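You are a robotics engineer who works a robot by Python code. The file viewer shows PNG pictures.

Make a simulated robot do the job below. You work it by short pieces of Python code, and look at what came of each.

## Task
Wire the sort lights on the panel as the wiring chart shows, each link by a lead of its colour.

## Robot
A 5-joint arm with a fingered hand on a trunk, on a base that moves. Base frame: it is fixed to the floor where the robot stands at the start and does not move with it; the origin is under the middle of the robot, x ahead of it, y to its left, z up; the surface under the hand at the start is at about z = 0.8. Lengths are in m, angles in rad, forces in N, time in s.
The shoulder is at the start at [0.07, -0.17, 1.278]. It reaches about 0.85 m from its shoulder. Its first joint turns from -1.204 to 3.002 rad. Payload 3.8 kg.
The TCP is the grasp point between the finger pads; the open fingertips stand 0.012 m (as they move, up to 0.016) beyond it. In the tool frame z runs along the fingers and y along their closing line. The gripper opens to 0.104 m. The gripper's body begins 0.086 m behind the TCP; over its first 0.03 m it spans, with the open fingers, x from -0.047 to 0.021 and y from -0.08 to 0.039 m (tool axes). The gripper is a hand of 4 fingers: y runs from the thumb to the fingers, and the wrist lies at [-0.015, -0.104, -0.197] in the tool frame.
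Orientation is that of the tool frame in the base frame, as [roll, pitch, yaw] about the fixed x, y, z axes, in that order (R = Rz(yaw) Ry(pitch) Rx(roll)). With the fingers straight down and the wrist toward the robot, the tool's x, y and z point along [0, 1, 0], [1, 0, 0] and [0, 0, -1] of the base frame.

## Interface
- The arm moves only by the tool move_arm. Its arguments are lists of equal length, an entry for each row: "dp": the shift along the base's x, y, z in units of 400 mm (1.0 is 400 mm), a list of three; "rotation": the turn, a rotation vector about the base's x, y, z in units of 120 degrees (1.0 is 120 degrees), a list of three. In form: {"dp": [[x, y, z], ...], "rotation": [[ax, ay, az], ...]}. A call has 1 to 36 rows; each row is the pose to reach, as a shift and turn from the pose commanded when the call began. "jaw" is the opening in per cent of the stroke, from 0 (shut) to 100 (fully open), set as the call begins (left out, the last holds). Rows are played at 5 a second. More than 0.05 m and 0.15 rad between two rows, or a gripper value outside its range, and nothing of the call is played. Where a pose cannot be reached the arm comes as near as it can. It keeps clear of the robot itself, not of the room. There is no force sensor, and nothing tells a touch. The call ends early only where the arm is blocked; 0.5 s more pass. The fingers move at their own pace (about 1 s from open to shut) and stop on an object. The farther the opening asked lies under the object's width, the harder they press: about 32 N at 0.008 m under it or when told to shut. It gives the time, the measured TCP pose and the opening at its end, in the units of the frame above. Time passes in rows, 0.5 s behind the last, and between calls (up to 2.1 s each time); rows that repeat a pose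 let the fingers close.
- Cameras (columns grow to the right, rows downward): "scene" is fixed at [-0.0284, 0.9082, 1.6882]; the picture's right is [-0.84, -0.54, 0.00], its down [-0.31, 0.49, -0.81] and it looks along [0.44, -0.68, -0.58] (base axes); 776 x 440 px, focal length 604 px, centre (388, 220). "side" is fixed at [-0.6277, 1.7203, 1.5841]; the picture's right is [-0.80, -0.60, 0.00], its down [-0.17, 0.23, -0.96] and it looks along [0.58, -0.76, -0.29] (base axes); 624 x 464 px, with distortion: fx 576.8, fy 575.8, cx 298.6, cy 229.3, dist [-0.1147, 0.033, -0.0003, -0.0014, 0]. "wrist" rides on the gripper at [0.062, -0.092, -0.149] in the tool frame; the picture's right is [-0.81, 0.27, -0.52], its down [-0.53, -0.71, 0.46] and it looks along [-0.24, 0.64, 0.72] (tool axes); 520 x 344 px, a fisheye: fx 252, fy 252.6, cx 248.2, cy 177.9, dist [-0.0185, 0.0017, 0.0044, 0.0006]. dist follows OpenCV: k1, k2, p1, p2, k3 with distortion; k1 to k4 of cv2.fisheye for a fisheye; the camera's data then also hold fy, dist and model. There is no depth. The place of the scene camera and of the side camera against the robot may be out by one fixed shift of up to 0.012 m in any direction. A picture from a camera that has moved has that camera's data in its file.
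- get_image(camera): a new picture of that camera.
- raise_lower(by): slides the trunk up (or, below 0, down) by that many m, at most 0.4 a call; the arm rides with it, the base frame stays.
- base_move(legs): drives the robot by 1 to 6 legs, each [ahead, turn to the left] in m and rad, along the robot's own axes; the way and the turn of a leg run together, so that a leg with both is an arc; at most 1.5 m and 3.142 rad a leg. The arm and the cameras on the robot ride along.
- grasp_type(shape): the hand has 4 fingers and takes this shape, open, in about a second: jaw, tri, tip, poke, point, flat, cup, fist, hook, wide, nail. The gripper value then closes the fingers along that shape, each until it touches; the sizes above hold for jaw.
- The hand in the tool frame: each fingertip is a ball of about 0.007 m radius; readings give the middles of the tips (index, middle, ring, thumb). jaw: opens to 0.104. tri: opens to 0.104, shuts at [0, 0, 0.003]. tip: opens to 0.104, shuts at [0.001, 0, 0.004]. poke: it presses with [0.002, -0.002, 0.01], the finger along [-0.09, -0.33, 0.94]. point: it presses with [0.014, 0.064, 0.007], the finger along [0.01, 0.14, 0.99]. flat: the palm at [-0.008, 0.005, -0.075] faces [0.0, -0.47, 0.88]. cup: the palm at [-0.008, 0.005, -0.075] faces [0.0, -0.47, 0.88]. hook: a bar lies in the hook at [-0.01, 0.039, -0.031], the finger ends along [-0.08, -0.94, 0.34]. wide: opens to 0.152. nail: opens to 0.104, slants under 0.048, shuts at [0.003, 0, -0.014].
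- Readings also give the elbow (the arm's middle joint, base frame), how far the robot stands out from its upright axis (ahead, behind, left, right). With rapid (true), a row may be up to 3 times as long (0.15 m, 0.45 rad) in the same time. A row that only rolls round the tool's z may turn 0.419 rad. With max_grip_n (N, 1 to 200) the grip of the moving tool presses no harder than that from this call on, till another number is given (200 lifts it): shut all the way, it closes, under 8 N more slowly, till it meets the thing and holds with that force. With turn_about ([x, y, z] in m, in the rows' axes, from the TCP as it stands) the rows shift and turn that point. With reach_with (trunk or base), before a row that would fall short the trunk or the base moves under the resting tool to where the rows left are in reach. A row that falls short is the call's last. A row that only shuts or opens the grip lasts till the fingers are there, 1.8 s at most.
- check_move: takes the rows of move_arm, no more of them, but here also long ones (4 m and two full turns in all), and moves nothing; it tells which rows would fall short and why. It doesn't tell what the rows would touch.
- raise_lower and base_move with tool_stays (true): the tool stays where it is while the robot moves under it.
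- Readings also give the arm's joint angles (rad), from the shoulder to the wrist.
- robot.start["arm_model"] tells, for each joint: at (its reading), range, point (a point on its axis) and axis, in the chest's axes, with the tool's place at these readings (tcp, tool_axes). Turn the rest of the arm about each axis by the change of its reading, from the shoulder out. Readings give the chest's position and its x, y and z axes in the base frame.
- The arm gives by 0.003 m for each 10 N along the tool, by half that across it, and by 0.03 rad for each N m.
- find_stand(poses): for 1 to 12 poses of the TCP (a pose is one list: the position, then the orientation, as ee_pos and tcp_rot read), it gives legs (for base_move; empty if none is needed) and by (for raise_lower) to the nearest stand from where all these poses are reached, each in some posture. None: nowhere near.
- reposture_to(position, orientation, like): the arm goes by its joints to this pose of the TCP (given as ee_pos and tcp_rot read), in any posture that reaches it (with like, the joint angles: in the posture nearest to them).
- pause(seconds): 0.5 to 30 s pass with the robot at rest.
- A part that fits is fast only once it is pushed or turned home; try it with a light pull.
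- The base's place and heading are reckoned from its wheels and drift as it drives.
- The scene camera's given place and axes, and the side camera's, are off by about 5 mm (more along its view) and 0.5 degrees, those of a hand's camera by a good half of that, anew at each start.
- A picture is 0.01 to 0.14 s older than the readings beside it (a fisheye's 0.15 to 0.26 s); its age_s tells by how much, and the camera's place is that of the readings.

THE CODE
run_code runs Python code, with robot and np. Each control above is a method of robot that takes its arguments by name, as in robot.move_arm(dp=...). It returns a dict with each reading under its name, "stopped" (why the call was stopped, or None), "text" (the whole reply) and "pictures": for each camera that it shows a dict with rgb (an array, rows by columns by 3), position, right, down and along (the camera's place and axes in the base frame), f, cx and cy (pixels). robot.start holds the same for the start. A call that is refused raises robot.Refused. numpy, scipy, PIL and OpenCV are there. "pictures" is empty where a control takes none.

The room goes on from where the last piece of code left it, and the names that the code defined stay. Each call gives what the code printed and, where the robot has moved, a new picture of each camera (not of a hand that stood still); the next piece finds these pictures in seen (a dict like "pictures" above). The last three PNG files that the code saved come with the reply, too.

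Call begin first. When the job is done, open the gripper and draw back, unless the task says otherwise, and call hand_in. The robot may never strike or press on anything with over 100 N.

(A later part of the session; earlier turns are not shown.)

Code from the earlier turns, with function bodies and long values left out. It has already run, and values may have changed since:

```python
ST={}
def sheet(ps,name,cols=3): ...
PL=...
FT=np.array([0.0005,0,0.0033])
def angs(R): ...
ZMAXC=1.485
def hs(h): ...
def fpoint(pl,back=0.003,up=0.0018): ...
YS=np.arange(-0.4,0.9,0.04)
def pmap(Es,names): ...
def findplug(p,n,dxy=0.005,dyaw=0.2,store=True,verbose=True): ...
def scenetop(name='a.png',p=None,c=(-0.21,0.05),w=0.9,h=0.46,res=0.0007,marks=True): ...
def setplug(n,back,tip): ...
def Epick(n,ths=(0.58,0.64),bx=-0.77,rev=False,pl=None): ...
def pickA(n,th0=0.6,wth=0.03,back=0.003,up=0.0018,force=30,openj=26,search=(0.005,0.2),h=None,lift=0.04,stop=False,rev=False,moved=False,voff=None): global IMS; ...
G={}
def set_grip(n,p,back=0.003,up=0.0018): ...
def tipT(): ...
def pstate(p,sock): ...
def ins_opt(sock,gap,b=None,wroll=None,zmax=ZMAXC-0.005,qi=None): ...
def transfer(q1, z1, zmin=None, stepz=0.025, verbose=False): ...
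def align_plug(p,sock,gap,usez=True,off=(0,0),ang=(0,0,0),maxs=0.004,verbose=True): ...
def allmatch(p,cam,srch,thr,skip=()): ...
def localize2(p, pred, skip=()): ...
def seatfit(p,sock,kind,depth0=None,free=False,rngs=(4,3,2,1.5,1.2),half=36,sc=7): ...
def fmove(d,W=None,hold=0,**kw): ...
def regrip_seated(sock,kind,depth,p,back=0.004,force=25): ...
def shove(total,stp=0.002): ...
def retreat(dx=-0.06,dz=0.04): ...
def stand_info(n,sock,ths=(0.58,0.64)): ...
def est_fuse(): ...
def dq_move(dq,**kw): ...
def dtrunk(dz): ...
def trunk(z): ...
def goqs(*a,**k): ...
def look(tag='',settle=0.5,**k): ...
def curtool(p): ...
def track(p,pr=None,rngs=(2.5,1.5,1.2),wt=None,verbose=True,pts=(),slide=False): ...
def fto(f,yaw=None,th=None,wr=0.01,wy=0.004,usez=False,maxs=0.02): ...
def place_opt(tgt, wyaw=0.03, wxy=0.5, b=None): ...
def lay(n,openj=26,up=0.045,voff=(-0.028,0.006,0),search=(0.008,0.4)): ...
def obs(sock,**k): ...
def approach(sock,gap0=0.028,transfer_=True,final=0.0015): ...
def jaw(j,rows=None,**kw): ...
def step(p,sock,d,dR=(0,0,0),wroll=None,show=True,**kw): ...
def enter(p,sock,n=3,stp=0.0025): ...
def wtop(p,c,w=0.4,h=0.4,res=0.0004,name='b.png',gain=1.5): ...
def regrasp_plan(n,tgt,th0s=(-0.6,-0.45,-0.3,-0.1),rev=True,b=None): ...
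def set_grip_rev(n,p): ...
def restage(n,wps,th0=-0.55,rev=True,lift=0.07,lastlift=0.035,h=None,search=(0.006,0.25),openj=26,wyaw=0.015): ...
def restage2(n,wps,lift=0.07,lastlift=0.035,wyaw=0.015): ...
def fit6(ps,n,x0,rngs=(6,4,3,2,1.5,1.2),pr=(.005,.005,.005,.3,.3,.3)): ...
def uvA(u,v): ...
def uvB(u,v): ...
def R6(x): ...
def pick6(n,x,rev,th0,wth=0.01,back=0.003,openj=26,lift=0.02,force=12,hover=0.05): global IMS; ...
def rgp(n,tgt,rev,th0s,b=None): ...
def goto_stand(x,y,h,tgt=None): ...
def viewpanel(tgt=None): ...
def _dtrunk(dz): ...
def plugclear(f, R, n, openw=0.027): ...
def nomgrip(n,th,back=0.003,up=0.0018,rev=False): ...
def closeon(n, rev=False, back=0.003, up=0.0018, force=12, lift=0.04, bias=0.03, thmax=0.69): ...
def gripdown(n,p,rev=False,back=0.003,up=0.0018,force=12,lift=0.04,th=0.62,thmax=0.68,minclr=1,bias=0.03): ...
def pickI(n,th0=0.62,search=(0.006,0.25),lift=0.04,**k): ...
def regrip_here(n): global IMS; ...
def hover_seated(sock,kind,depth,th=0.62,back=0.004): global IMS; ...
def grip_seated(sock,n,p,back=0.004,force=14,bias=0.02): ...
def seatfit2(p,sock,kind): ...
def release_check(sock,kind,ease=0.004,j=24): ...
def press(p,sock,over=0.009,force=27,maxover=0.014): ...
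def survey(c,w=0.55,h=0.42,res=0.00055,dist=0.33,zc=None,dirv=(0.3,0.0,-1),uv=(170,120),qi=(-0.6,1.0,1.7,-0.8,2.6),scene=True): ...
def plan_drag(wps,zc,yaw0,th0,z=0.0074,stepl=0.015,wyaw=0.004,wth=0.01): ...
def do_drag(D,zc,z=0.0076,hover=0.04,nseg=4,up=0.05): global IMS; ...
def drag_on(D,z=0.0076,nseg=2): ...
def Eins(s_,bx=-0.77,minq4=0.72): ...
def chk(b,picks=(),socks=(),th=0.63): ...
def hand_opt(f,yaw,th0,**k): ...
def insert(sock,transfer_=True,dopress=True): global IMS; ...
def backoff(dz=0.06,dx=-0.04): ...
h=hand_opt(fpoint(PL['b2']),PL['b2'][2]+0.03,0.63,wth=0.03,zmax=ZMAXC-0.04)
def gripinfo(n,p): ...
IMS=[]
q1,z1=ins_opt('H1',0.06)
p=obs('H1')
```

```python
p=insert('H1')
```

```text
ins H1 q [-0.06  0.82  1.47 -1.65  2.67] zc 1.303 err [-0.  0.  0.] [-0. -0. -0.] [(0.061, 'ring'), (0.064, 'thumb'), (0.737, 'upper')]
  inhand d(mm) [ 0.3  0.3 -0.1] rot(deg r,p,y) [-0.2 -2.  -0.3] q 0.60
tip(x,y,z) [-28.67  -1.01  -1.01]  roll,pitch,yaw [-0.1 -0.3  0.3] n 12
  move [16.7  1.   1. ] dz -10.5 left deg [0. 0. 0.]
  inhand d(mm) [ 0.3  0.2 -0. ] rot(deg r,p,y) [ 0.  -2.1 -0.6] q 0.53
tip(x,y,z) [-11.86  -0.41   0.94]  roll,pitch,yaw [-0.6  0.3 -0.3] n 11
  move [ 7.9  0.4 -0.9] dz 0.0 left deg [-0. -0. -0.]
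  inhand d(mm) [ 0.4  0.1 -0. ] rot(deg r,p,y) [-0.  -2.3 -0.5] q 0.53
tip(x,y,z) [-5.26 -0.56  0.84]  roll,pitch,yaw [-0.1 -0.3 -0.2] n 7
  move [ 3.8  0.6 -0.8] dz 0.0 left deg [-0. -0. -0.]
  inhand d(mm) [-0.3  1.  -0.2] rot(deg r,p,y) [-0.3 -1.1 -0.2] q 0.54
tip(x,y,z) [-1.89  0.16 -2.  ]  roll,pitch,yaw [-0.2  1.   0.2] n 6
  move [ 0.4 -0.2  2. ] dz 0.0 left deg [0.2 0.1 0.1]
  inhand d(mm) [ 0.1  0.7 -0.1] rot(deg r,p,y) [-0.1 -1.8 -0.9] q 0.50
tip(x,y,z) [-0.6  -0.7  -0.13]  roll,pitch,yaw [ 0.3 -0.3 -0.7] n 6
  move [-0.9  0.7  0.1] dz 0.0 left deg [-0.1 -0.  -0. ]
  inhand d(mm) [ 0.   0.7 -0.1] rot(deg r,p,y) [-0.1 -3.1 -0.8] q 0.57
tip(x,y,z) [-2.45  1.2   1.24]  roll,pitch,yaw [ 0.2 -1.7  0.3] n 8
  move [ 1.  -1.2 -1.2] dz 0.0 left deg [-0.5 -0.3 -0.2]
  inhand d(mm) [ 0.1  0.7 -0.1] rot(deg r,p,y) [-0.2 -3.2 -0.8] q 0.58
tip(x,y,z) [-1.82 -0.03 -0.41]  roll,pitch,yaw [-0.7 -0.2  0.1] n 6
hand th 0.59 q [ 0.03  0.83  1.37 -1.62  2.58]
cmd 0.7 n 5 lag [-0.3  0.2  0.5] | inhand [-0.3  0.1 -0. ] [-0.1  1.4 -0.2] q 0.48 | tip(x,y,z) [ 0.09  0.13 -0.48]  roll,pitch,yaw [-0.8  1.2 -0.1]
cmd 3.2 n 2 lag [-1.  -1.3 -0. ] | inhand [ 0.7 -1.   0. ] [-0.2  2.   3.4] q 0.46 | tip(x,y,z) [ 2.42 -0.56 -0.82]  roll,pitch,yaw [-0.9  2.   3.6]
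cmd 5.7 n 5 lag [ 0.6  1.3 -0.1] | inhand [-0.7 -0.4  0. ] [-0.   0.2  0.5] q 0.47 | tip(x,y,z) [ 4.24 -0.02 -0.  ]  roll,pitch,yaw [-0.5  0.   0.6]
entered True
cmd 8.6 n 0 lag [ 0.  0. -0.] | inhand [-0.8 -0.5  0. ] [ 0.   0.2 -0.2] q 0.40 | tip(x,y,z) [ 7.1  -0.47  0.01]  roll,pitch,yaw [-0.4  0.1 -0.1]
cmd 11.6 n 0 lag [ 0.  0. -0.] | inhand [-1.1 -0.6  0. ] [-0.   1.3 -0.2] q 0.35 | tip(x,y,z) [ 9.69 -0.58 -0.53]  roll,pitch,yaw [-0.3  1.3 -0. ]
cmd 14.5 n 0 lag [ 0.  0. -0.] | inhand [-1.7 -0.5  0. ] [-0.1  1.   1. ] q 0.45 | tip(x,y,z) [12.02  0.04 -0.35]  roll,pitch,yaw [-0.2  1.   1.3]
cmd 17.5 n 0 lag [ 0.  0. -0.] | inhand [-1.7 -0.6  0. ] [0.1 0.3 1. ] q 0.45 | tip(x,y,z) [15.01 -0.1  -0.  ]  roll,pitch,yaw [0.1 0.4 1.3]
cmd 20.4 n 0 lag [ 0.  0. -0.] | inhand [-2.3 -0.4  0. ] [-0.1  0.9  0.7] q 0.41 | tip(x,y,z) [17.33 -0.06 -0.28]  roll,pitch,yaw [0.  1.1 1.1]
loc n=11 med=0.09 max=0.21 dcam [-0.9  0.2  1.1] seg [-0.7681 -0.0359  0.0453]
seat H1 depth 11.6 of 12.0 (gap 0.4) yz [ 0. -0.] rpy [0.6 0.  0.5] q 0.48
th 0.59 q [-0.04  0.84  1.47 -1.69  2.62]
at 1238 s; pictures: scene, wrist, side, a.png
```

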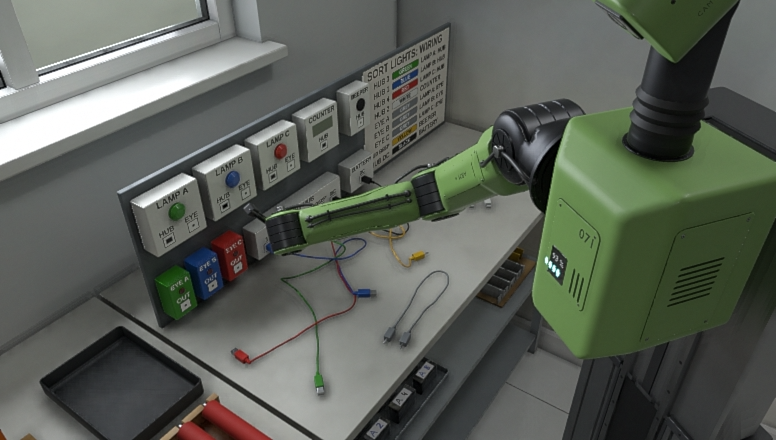

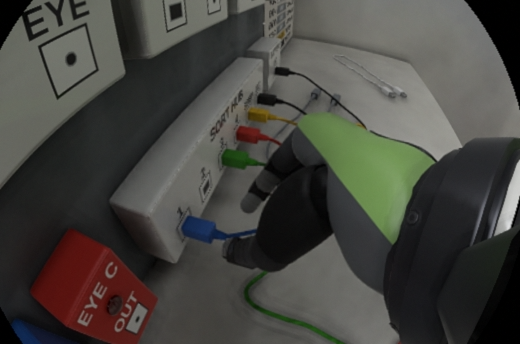

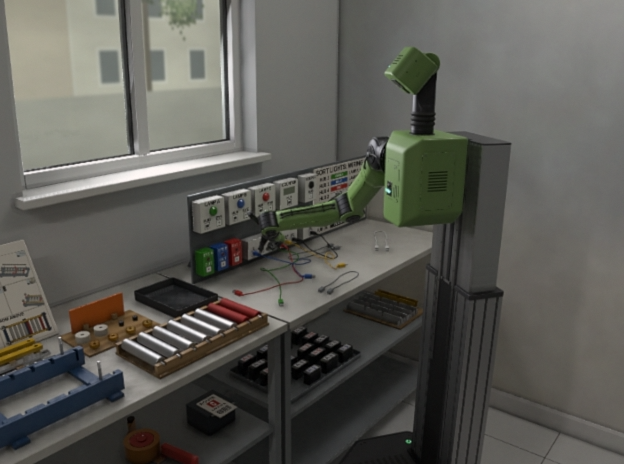

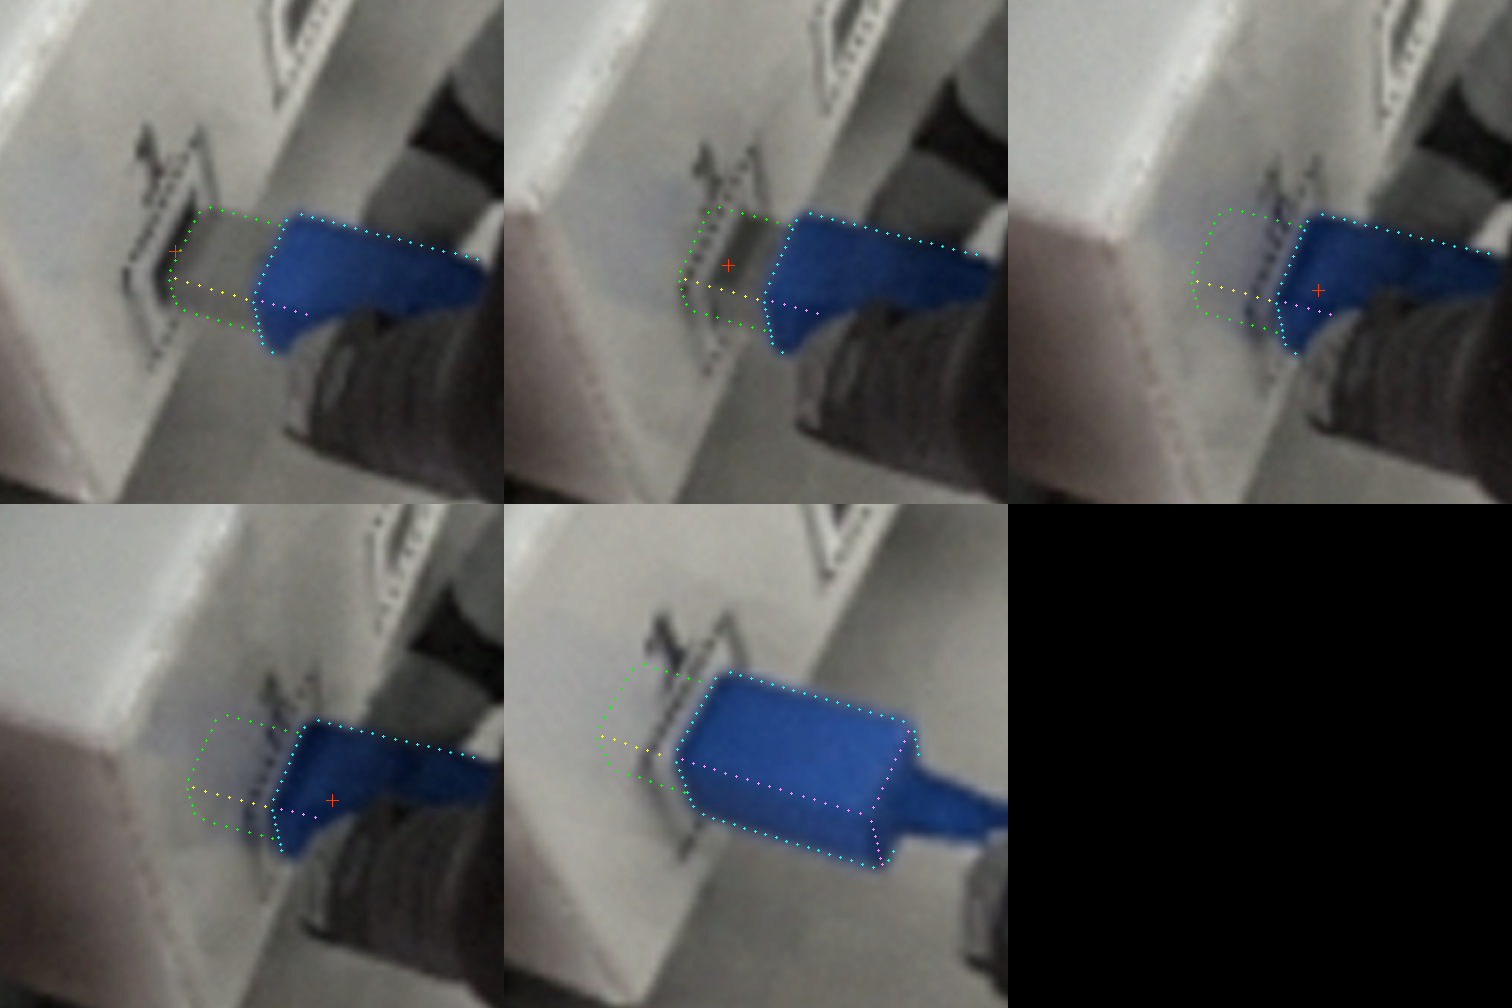

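```python
backoff(0.1)
p=survey((-0.19,-0.03),w=0.6,h=0.40,res=0.00055,zc=1.44)
```

```text
view q [-1.1   0.86  1.93 -1.08  2.95] tcp [-0.345  0.022  0.887] cam [-0.356  0.084  1.061] pix [172. 125.] [(0.07, 'tip'), (0.324, 'cam'), (0.568, 'upper')]
loc n=8 med=0.03 max=0.05 dcam [0.7 0.6 0.2] seg [-0.7681 -0.0358  0.0453]
at 1246 s; pictures: scene, wrist, side, a.png, b.png
```

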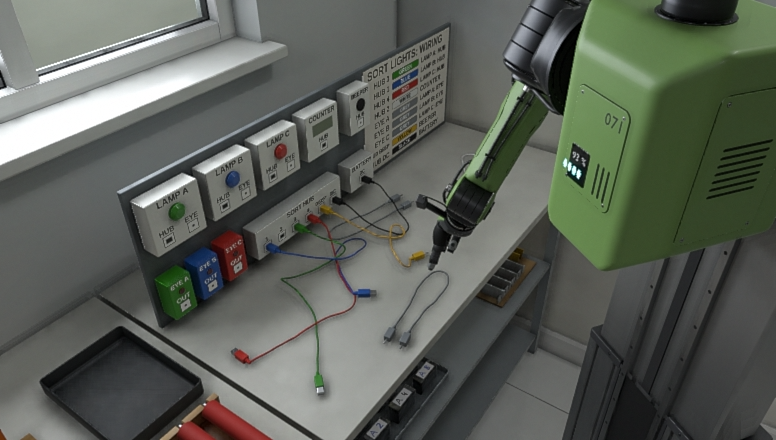

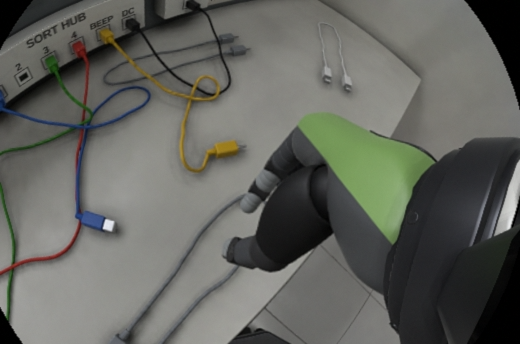

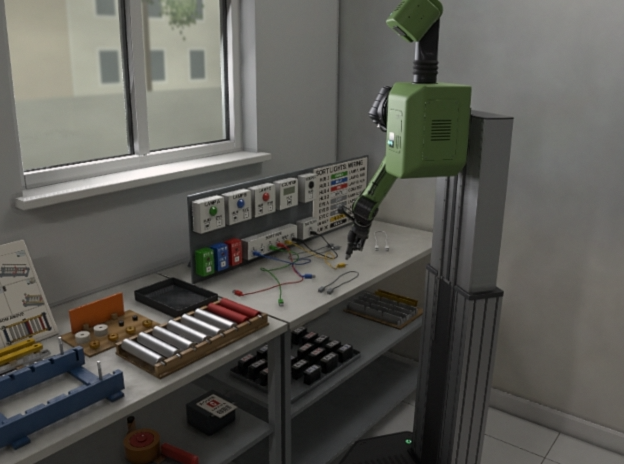

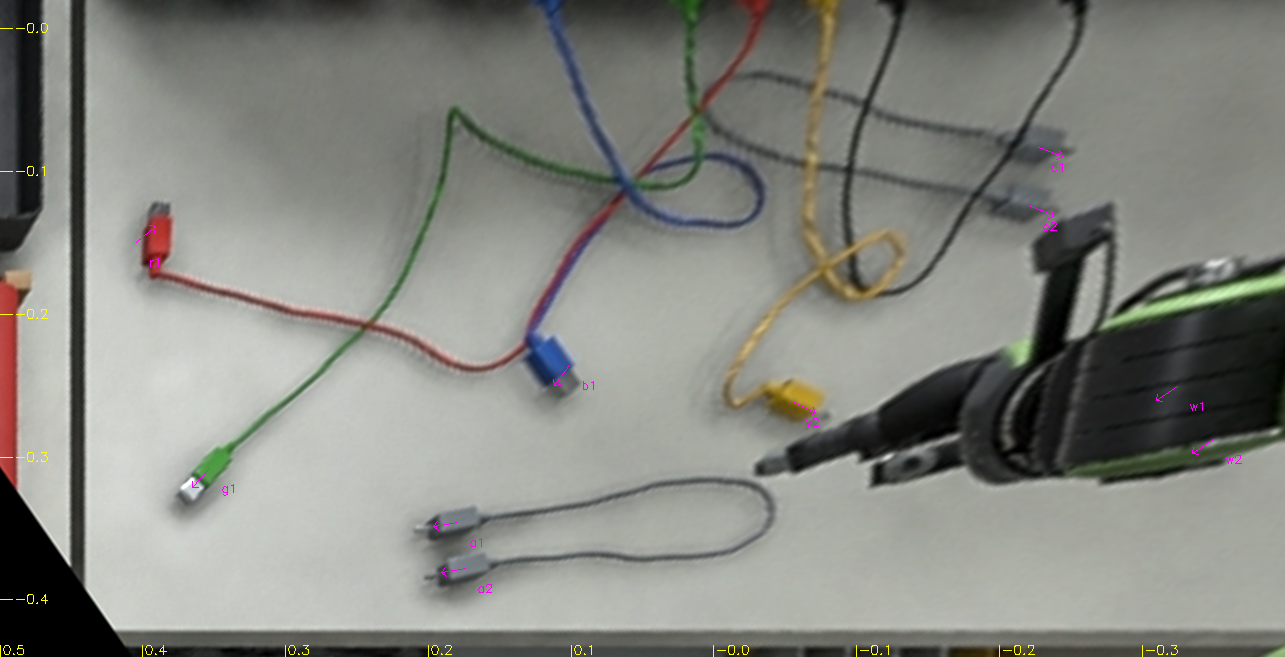

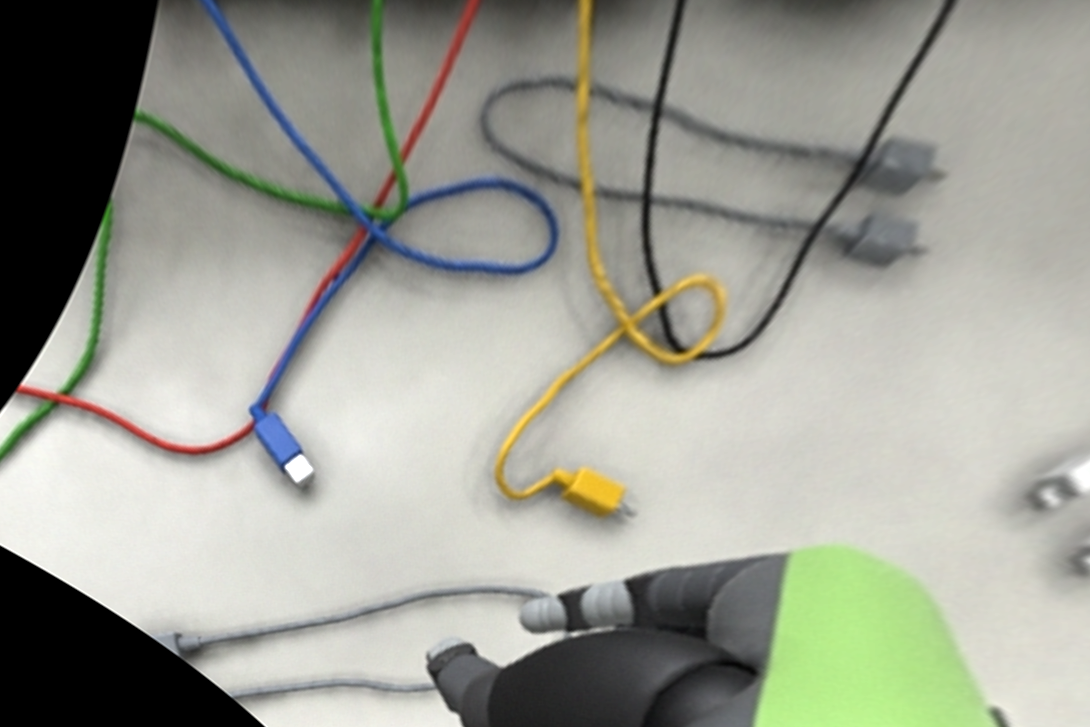

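```python
setplug('b1',(264,417),(305,482)); findplug(p,'b1',0.006,0.25); findplug(p,'y2',0.006,0.25)
PL['r1']=[-0.146,0.389,-0.05]; PL['g1']=[-0.308,0.353,2.35]
Es=[Epick('w1'),Epick('w1',bx=-0.86),Eins('H2'),Eins('CNT')]; pmap(Es,['w1','w1 at -0.86','H2','CNT'])
print('Y axis:',YS[::4].round(2))
```

```text
b1 [-0.232  0.116 -2.579]
b1 [-0.2337  0.1165 -2.5069] moved [-1.5 -0.   4.1] score 10.6 q 0.56
y2 [-0.2612 -0.0556 -2.009 ] moved [ 0.4 -0.   0.7] score 10.3 q 0.57
      w1                                | w1 at -0.86                       | H2                                | CNT                              
  0.2 ................................. | ................................. | ........................544...... | ....................54...........
  0.3 ................................. | ................................. | ......................54211...... | ..................53211..........
  0.4 ................................. | ................................. | ....................6410024...... | ................6310001..........
  0.5 ................................. | ................................. | ...................4200025....... | ...............41000233..........
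  0.6 .....43220002.................... | ................................. | .................63000025........ | .............52000235............
  0.7 ...4000000001.................... | ......6656....................... | ................40000025......... | ............40002355.............
  0.8 641000000003..................... | ...5411000....................... | ...............20000135.......... | ..........6200245................
  0.9 20000000000...................... | 5310000000....................... | .............510000246........... | .........500136..................
  1.0 00000000006...................... | 100000002........................ | ............40000035............. | ........30036....................
  1.1 0000000025....................... | 00000001......................... | ..........620000236.............. | ......62025......................
  1.2 000000226........................ | 00000046......................... | .........51001245................ | .....4014........................
  1.3 01100246......................... | 000034........................... | ........300124................... | ...62026.........................
  1.4 3333366.......................... | 00246............................ | ......610234..................... | ..6104...........................
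  1.5 5546............................. | 135.............................. | .....60156....................... | .5026............................
  1.6 ................................. | 5................................ | .....15.......................... | .14..............................
Y axis: [-0.4  -0.24 -0.08  0.08  0.24  0.4   0.56  0.72  0.88]
at 1246 s; pictures: none, as the robot has not moved
```

```python
PL['t']=[-0.31,-0.135,2.15]
chk((-0.77,0.0,0.88),['w1','w2','t'],['CNT']); chk((-0.77,-0.02,0.92),['w1','w2','t'],['CNT']); chk((-0.77,0.13,1.0),['t'],['H2']); PL.pop('t')
```

```text
stand [-0.77  0.    0.88]
   w1 q [-0.9   1.1   0.51  1.38  1.68] zc 1.246 err [-0.  0.  0.] dyaw 0.00 th 0.61 roll 0.00 [(5, 'w2:tip2'), (11, 'table')] [(0.033, 'palm2'), (0.167, 'palm2'), (0.191, 'fore')]
   w2 q [-0.93  1.04  0.47  1.43  1.61] zc 1.255 err [-0.   0.1  0. ] dyaw 0.00 th 0.60 roll 0.00 [(4, 'w1:tip2'), (12, 'table')] [(0.034, 'palm2'), (0.204, 'palm2'), (0.167, 'fore')]
   t q [-0.94  1.    1.31  0.62  1.59] zc 1.342 err [-0. -0.  0.] dyaw -0.00 th 0.63 roll -0.00 [(10, 'table')] [(0.032, 'palm2'), (0.226, 'palm2'), (0.343, 'upper')]
   CNT q [ 0.17  0.88  1.69 -1.96  2.46] zc 1.330 err [ 0.  -0.3  0. ] dyaw 0.01 th 0.63 roll 0.01
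   CNT q [ 0.36  0.88  1.52 -1.96  2.27] zc 1.300 err [-0.1 -0.3  0. ] dyaw 0.01 th 0.55 roll 0.01
stand [-0.77 -0.02  0.92]
   w1 q [-0.89  1.06  0.53  1.34  1.67] zc 1.264 err [-0.  0.  0.] dyaw 0.00 th 0.61 roll 0.00 [(5, 'w2:tip2'), (11, 'table')] [(0.033, 'palm2'), (0.167, 'palm2'), (0.19, 'fore')]
   w2 q [-0.92  1.    0.49  1.39  1.6 ] zc 1.273 err [-0.   0.1  0. ] dyaw 0.00 th 0.61 roll 0.00 [(4, 'w1:tip2'), (11, 'table')] [(0.034, 'palm2'), (0.204, 'palm2'), (0.166, 'fore')]
   t q [-0.92  0.96  1.31  0.59  1.58] zc 1.351 err [-0. -0.  0.] dyaw -0.00 th 0.63 roll -0.00 [(10, 'table')] [(0.032, 'palm2'), (0.226, 'palm2'), (0.335, 'upper')]
   CNT q [ 0.16  0.87  1.67 -1.96  2.5 ] zc 1.340 err [ 0.  -0.3  0. ] dyaw 0.01 th 0.63 roll 0.01
   CNT q [ 0.35  0.88  1.5  -1.96  2.31] zc 1.309 err [-0.1 -0.2  0. ] dyaw 0.00 th 0.55 roll 0.01
stand [-0.77  0.13  1.  ]
   t q [-0.9   0.86  0.63  1.21  1.54] zc 1.335 err [-0.  0.  0.] dyaw -0.00 th 0.63 roll -0.00 [(10, 'table')] [(0.032, 'palm2'), (0.226, 'palm2'), (0.378, 'fore')]
   H2 q [ 0.05  0.85  1.54 -1.83  2.63] zc 1.246 err [-0. -0.  0.] dyaw 0.00 th 0.63 roll 0.00
   H2 q [ 0.21  0.84  1.32 -1.75  2.48] zc 1.249 err [-0. -0.  0.] dyaw 0.00 th 0.55 roll 0.00
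at 1246 s; pictures: none, as the robot has not moved
```

```python
PL['t']=[-0.255,-0.19,2.15]; PL['u']=[-0.32,-0.125,2.15]
chk((-0.77,0.10,0.8),['t'],['CNT']); chk((-0.77,0.14,0.75),['t'],['CNT']); chk((-0.77,0.17,0.68),['t'],['CNT']); chk((-0.77,0.14,1.0),['u'],['H2']); chk((-0.77,-0.08,0.92),['w1','w2','t','u']); PL.pop('t'); PL.pop('u')
```

```text
stand [-0.77  0.1   0.8 ]
   t q [-0.92  1.16  0.8   1.16  1.7 ] zc 1.265 err [-0.  0.  0.] dyaw -0.00 th 0.63 roll -0.00 [(10, 'table')] [(0.032, 'palm2'), (0.171, 'palm2'), (0.323, 'fore')]
   CNT q [-0.    0.86  1.52 -1.63  2.54] zc 1.421 err [-0. -0.  0.] dyaw 0.00 th 0.63 roll 0.00
   CNT q [ 0.18  0.84  1.32 -1.59  2.36] zc 1.417 err [-0. -0.  0.] dyaw 0.00 th 0.55 roll 0.00
stand [-0.77  0.14  0.75]
   t q [-0.92  1.22  0.7   1.28  1.72] zc 1.233 err [-0.  0.  0.] dyaw -0.00 th 0.63 roll -0.00 [(10, 'table')] [(0.032, 'palm2'), (0.171, 'palm2'), (0.323, 'fore')]
   CNT q [-0.01  0.87  1.48 -1.54  2.52] zc 1.431 err [-0. -0.  0.] dyaw 0.00 th 0.63 roll 0.00
   CNT q [ 0.18  0.84  1.28 -1.51  2.33] zc 1.425 err [-0. -0.  0.] dyaw 0.00 th 0.55 roll 0.00
stand [-0.77  0.17  0.68]
   t q [-0.92  1.31  0.67  1.36  1.75] zc 1.199 err [-0.  0.  0.] dyaw -0.00 th 0.63 roll -0.00 [(10, 'table')] [(0.032, 'palm2'), (0.171, 'palm2'), (0.323, 'fore')]
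   CNT q [ 0.03  0.87  1.5  -1.54  2.44] zc 1.411 err [-0. -0.  0.] dyaw 0.00 th 0.63 roll 0.00
   CNT q [ 0.23  0.84  1.32 -1.54  2.24] zc 1.396 err [-0. -0.  0.] dyaw 0.00 th 0.55 roll 0.00
stand [-0.77  0.14  1.  ]
   u q [-0.91  0.84  0.65  1.2   1.53] zc 1.341 err [-0.  0.  0.] dyaw -0.00 th 0.63 roll -0.00 [(7, 't:ring'), (10, 'table')] [(0.032, 'palm2'), (0.236, 'palm2'), (0.388, 'fore')]
   H2 q [ 0.02  0.84  1.5  -1.77  2.66] zc 1.264 err [-0. -0.  0.] dyaw 0.00 th 0.63 roll 0.00
   H2 q [ 0.18  0.83  1.28 -1.69  2.5 ] zc 1.269 err [-0. -0.  0.] dyaw 0.00 th 0.55 roll 0.00
stand [-0.77 -0.08  0.92]
   w1 q [-0.9   1.05  0.77  1.11  1.67] zc 1.300 err [-0.  0.  0.] dyaw -0.00 th 0.63 roll -0.00 [(5, 'w2:tip2'), (10, 'table')] [(0.032, 'palm2'), (0.167, 'palm2'), (0.188, 'fore')]
   w2 q [-0.92  0.98  0.74  1.16  1.6 ] zc 1.311 err [-0.  0.  0.] dyaw -0.00 th 0.63 roll -0.00 [(4, 'w1:tip2'), (10, 'table')] [(0.032, 'palm2'), (0.203, 'palm2'), (0.163, 'fore')]
   t q [-0.88  1.07  1.25  0.63  1.7 ] zc 1.325 err [-0. -0.  0.] dyaw -0.00 th 0.63 roll -0.00 [(10, 'table')] [(0.032, 'palm2'), (0.171, 'palm2'), (0.288, 'upper')]
   u q [-0.92  0.98  1.56  0.34  1.61] zc 1.337 err [-0. -0.  0.] dyaw -0.00 th 0.63 roll -0.00 [(7, 't:ring'), (10, 'table')] [(0.032, 'palm2'), (0.236, 'palm2'), (0.277, 'upper')]
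at 1246 s; pictures: none, as the robot has not moved
```

```python
p=goto_stand(-0.77,-0.06,0.92)
p=pickA('w2',th0=0.62,force=12,stop=True,search=(0.008,0.25),openj=23); IMS.append(findplug(p,'w1',0.006,0.2)); sheet(IMS,'b.png',2)
```

```text
base [-0.7686 -0.0596  0.9263] t 1259.6
view q [-0.97  1.21  1.87 -0.74  2.86] tcp [-0.213 -0.139  0.923] cam [-0.264 -0.126  1.101] pix [170. 110.] [(0.104, 'tip'), (0.181, 'palm2'), (0.318, 'upper')]
loc n=12 med=0.04 max=0.15 dcam [ 0.1 -4.   0. ] seg [-0.7672 -0.0356  0.0371]
base [-0.7675 -0.0597  0.9188]
pick w2 q [-0.91  0.97  0.66  1.21  1.6 ] zc 1.309 err [-0.  0.  0.] dyaw -0.00 th 0.62 roll -0.00
loc n=7 med=0.11 max=0.26 dcam [0.1 0.7 0.9] seg [-0.7672 -0.0353  0.0371]
w2 [-0.2884 -0.348   2.1636] moved [-0.8  1.4  0.3] score 9.8 q 0.47
w1 [-0.2516 -0.3238  2.1666] moved [-1.   0.6  0.6] score 8.6 q 0.50
at 1271 s; pictures: scene, wrist, side, a.png, b.png
```

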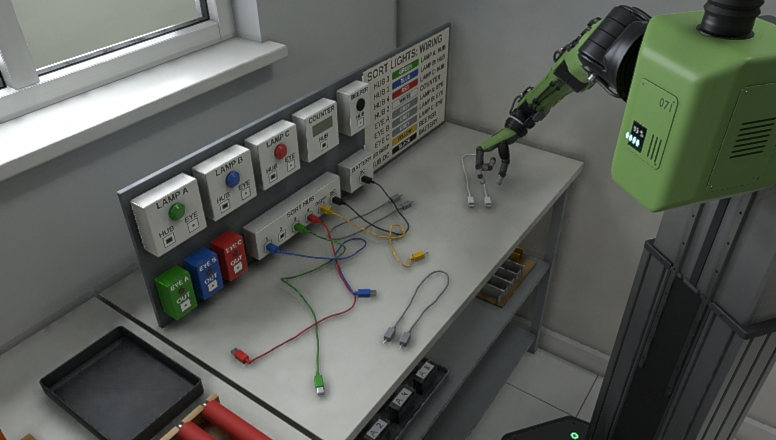

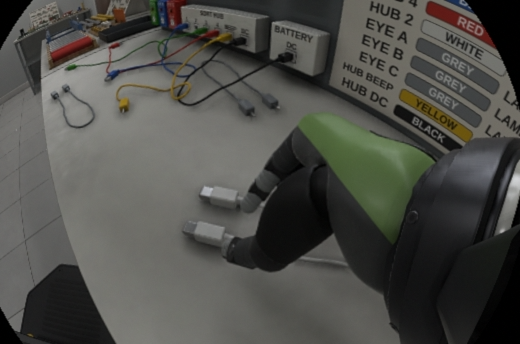

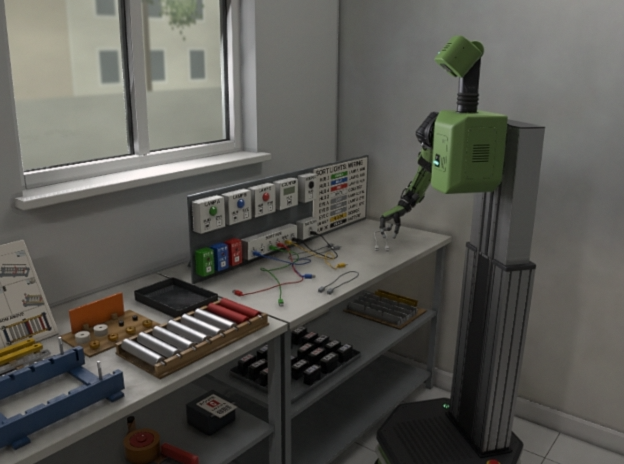

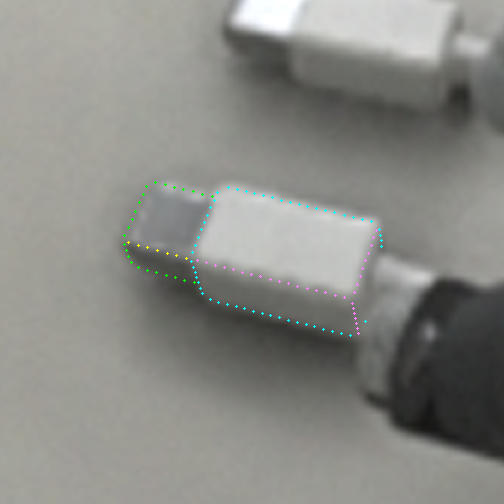

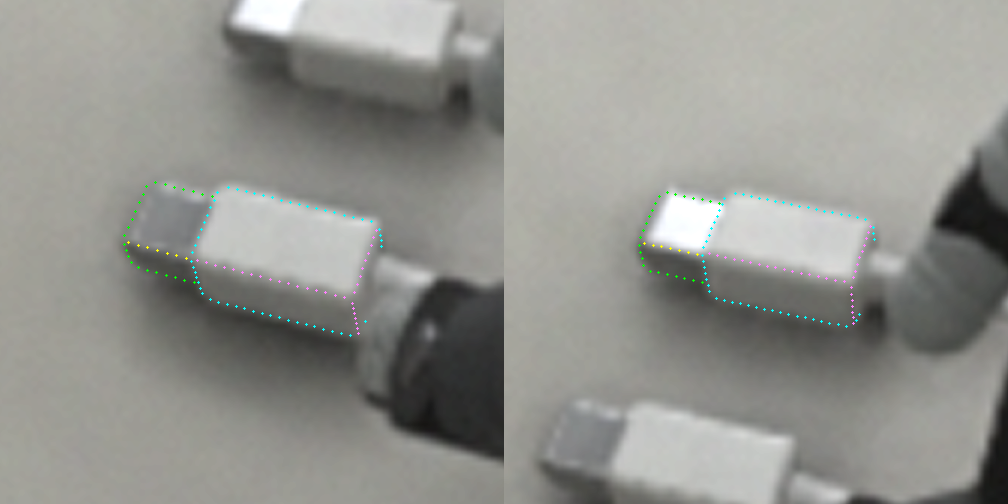

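```python
p=gripdown('w2',p,th=0.62,lift=0.025); gripinfo('w2',p)
IMS=[]; p=restage2('w2',[(-0.32,-0.125,2.15)],lastlift=0.025,wyaw=0.03)
```

```text
replan q [-0.93  0.98  0.67  1.23  1.59] zc 1.304 err [-0.  0.  0.] dyaw -0.00 th 0.62 roll -0.00
clear [(5, 'w1:tip2'), (11, 'table')]
  align d [-1.6 -2.1  0. ] dR [ 0. -0. -0.] dz 0.0 left [-0.  1. -0.]
err(along,left,up) [ 0.4  0.6 19.5] dyaw 0.002 th 0.62 roll 0.001
w2 [-0.2872 -0.3475  2.1756] moved [1.2 0.5 0.7] score 0.0 q 0.38
err(along,left,up) [1.1 1.7 0.5] dyaw -0.014 th 0.62 roll 0.001
  square: dz -4.3 left [-0.  0. -0.]
w2 [-0.2874 -0.3478  2.1799] moved [-0.2 -0.4  0.2] score 0.0 q 0.44
err(along,left,up) [ 0.1 -0.6  0.4] dyaw -0.002 th 0.62 roll 0.001
grip 0.01 [0.0011, 0.0103, 0.0032] [0.0001, -0.017, 0.0034]
w2 [-0.2894 -0.3488  2.2066] moved [-2.  -1.   1.5] score 6.2 q 0.34
grip 0.01
grip: pinch in plug frame [-3.2 -2.8  2.1] yaw in hand -0.000 q 0.44
  inhand d(mm) [-0.1  0.1  0. ] rot(deg r,p,y) [0.1 0.1 0.2] q 0.45
skew -0.004 pinch [-3.2 -2.8  2.1] th 0.62
place q [-0.91  0.94  1.49  0.37  1.58] zc 1.351 err [ 0.  0. -0.] dyaw 0.00 th 0.62 roll 0.00 want th 0.62
loc n=14 med=0.06 max=0.19 dcam [-0.2 -0.4 -0.3] seg [-0.7666 -0.0344  0.0371]
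w2 [-0.3192 -0.1274  1.8791] moved [  1.9  -2.8 -15.2] score 8.6 q 0.52
at 1299 s; pictures: scene, wrist, side, g.png, b.png, a.png
```

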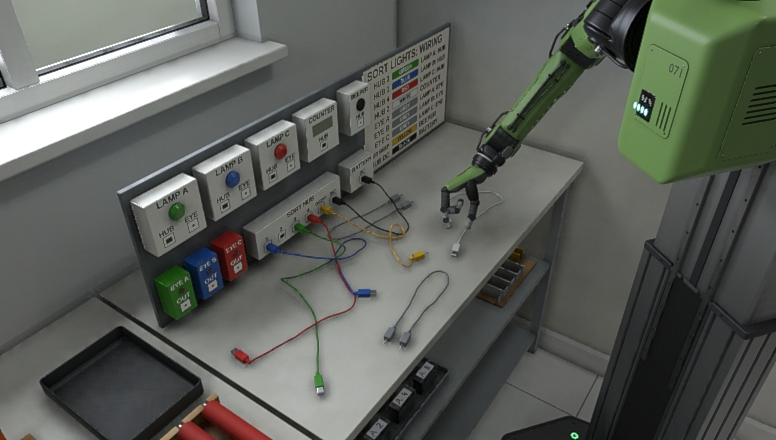

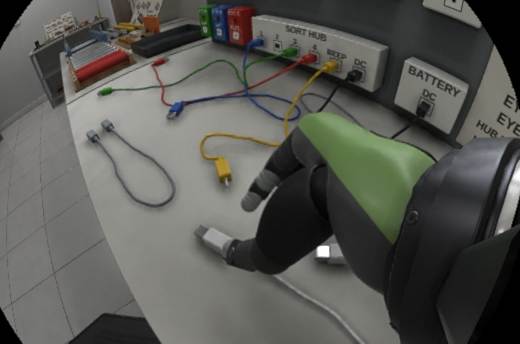

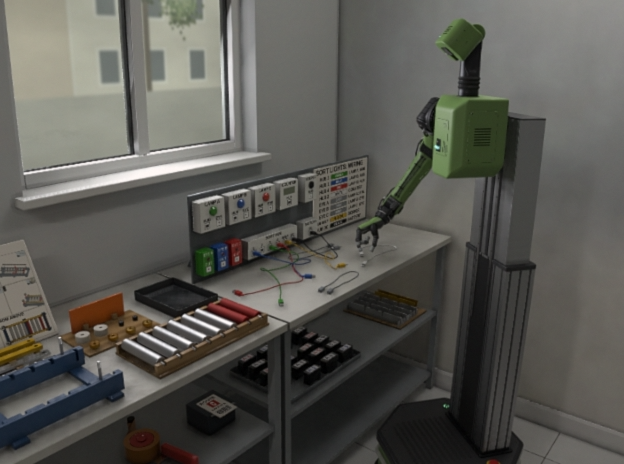

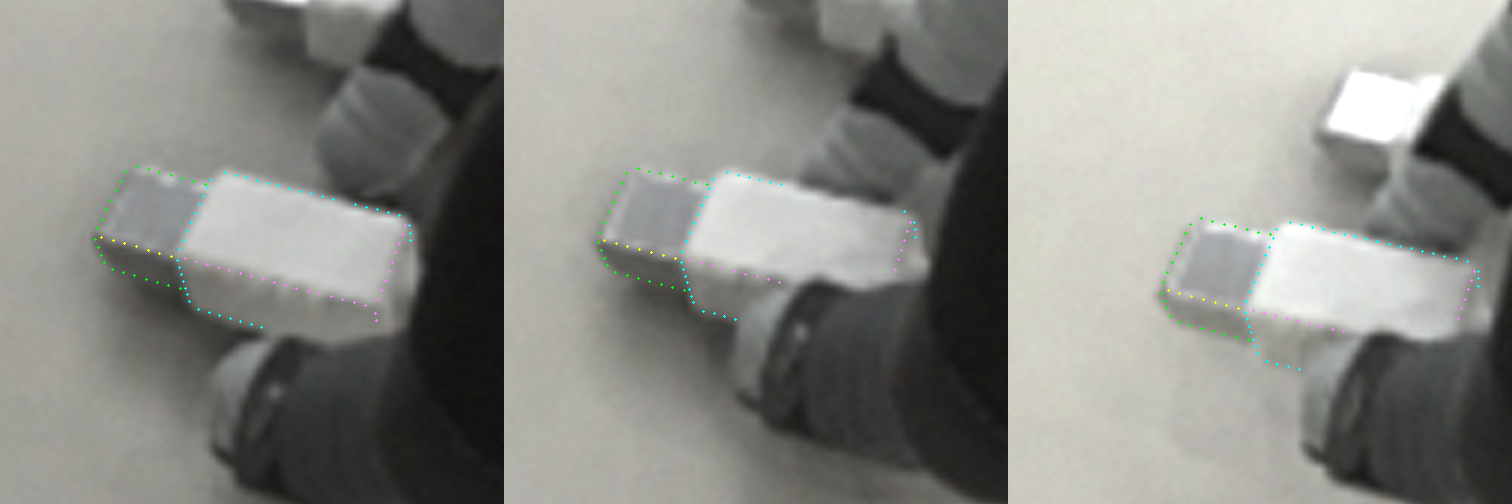

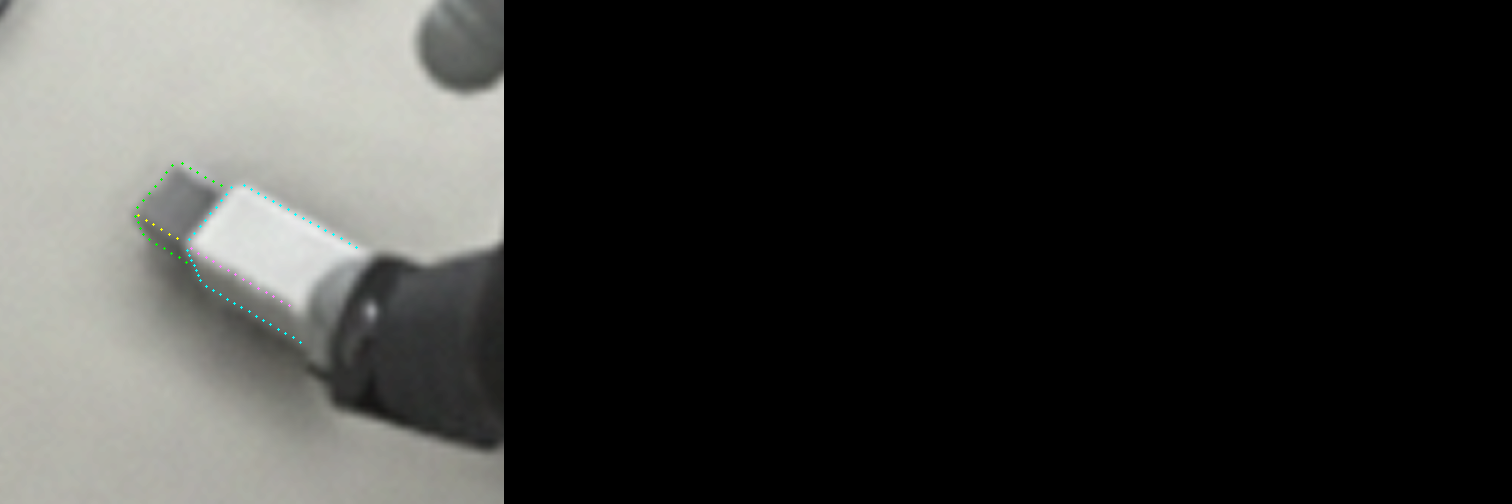

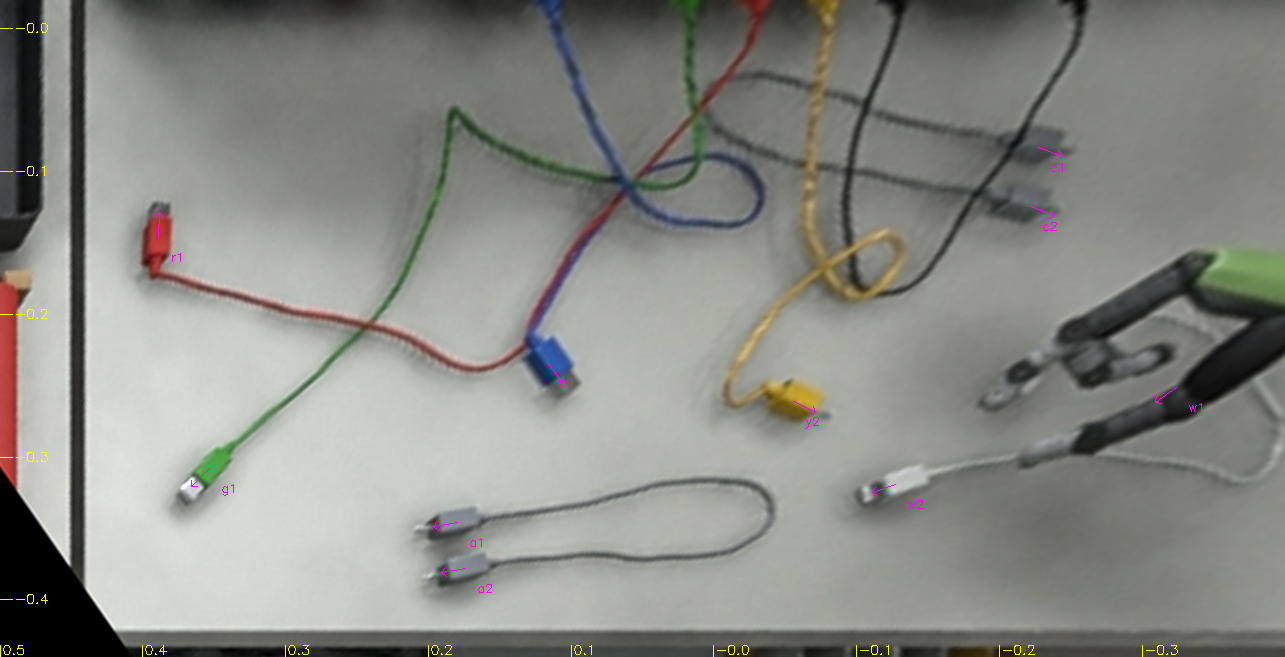

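```python
dtrunk(0.05)
p=survey((-0.22,-0.22),w=0.5,h=0.38,res=0.0005,zc=1.44,scene=True)
```

```text
view q [-1.1   0.85  2.07 -0.96  2.95] tcp [-0.373 -0.195  0.903] cam [-0.378 -0.176  1.087] pix [174. 124.] [(0.08, 'tip'), (0.345, 'cam'), (0.27, 'upper')]
loc n=3 med=0.04 max=0.08 dcam [-0.6 -0.9  0.8] seg [-0.7666 -0.0345  0.037 ]
at 1306 s; pictures: scene, wrist, side, a.png, b.png
```

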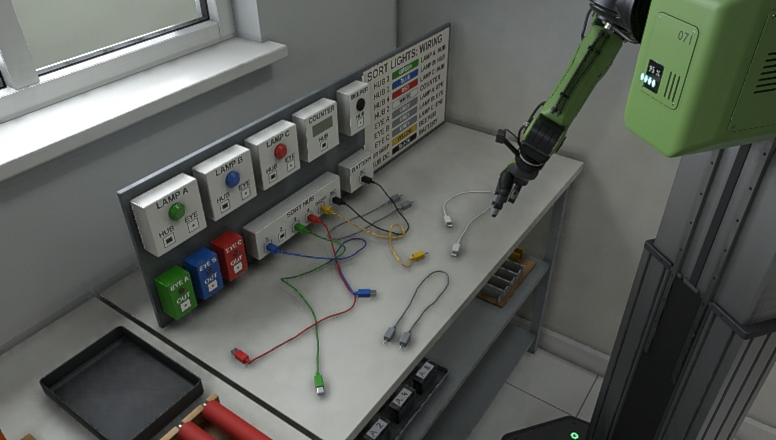

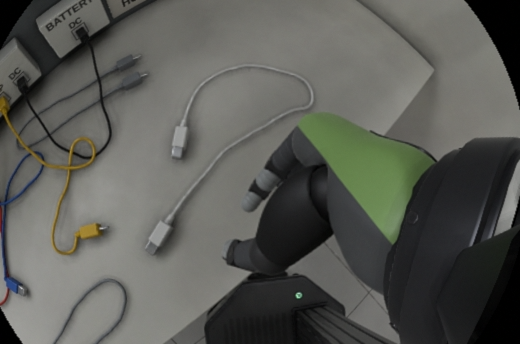

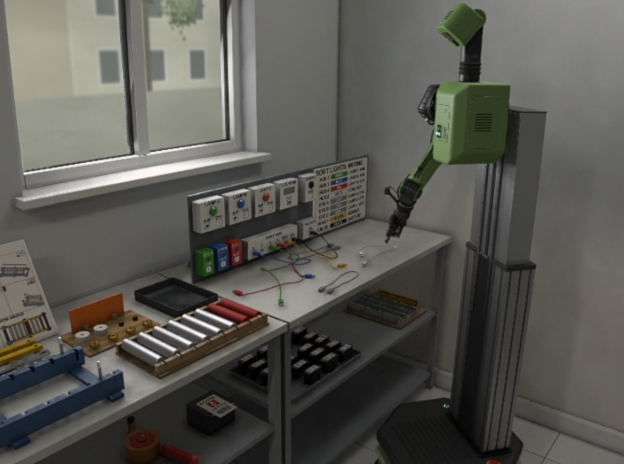

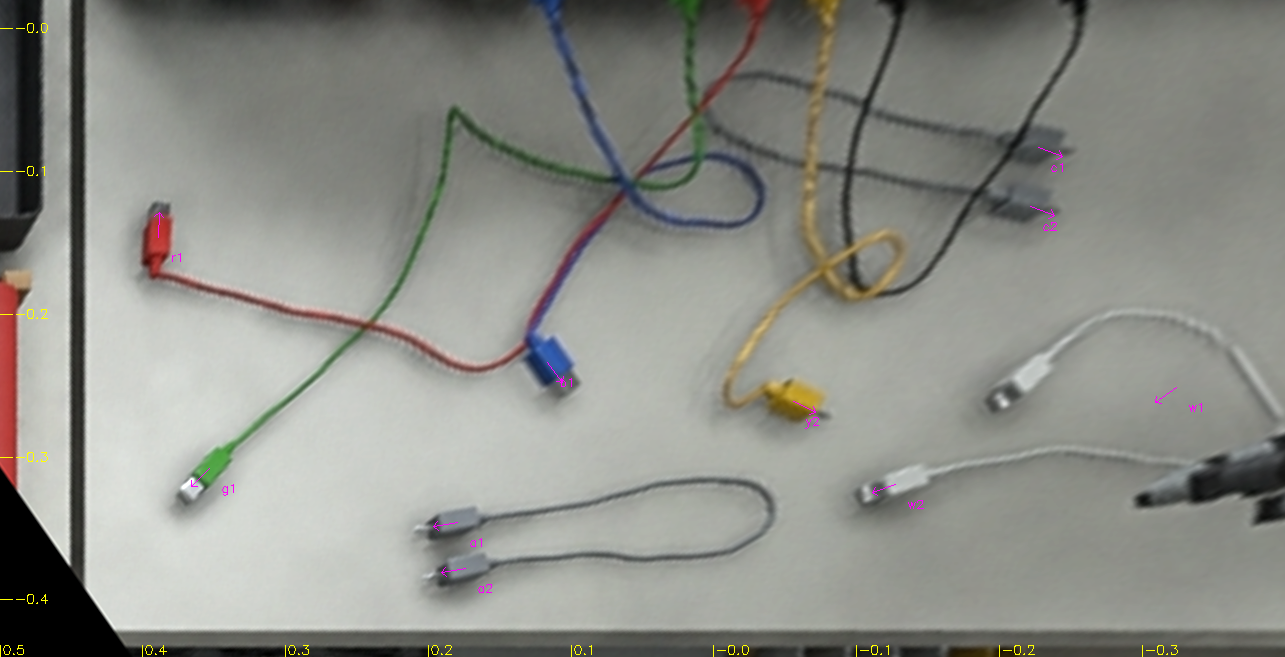

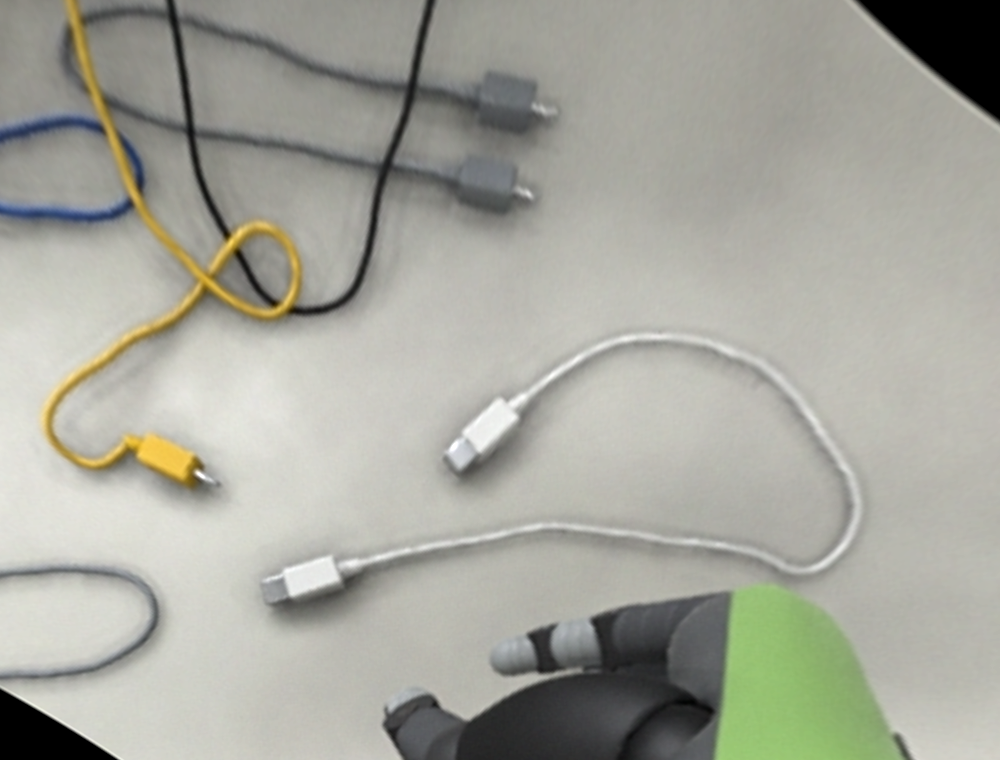

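```python
setplug('w1',(509,406),(451,467)); findplug(p,'w1',0.006,0.2); findplug(p,'w2',0.006,0.2)
setplug('c1',(482,98),(556,110)); setplug('c2',(461,179),(535,195)); sheet([findplug(p,'c1',0.005,0.2),findplug(p,'c2',0.005,0.2)],'a.png',2)
for b in [(-0.77,0.08,0.82),(-0.77,0.06,0.85),(-0.77,0.11,0.78)]: chk(b,['w1'],['CNT'])
```

```text
w1 [-0.244 -0.214  2.381]
w1 [-0.2454 -0.2143  2.3155] moved [-1.5 -0.2 -3.8] score 10.1 q 0.39
w2 [-0.3193 -0.1267  1.8571] moved [-0.1  0.6 -1.3] score 10.3 q 0.44
c1 [-0.081 -0.223 -1.732]
c2 [-0.122 -0.212 -1.784]
c1 [-0.0821 -0.2234 -1.7946] moved [-1.2 -0.8 -3.6] score 8.0 q 0.50
c2 [-0.1234 -0.2138 -1.852 ] moved [-1.4 -1.7 -3.9] score 6.3 q 0.39
stand [-0.77  0.08  0.82]
   w1 q [-0.97  1.25  0.72  1.34  1.66] zc 1.224 err [-0.  0.  0.] dyaw -0.00 th 0.63 roll 0.00 [(10, 'table')] [(0.032, 'palm2'), (0.155, 'palm2'), (0.299, 'fore')]
   CNT q [ 0.01  0.86  1.55 -1.68  2.54] zc 1.410 err [-0. -0.  0.] dyaw 0.00 th 0.63 roll 0.00
   CNT q [ 0.19  0.84  1.35 -1.64  2.37] zc 1.405 err [-0. -0.  0.] dyaw 0.00 th 0.55 roll 0.00
stand [-0.77  0.06  0.85]
   w1 q [-0.97  1.22  0.76  1.28  1.66] zc 1.241 err [-0.  0.  0.] dyaw -0.00 th 0.63 roll -0.00 [(10, 'table')] [(0.032, 'palm2'), (0.155, 'palm2'), (0.299, 'fore')]
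   CNT q [ 0.02  0.86  1.56 -1.71  2.56] zc 1.408 err [-0. -0.  0.] dyaw 0.00 th 0.63 roll 0.00
   CNT q [ 0.19  0.84  1.36 -1.67  2.39] zc 1.405 err [-0. -0.  0.] dyaw 0.00 th 0.55 roll 0.00
stand [-0.77  0.11  0.78]
   w1 q [-0.97  1.3   0.64  1.44  1.68] zc 1.196 err [-0.  0.  0.] dyaw -0.00 th 0.63 roll 0.00 [(10, 'table')] [(0.032, 'palm2'), (0.155, 'palm2'), (0.299, 'fore')]
   CNT q [ 0.    0.87  1.53 -1.62  2.52] zc 1.417 err [-0. -0.  0.] dyaw 0.00 th 0.63 roll 0.00
   CNT q [ 0.19  0.84  1.33 -1.59  2.34] zc 1.411 err [-0. -0.  0.] dyaw 0.00 th 0.55 roll 0.00
at 1306 s; pictures: a.png
```

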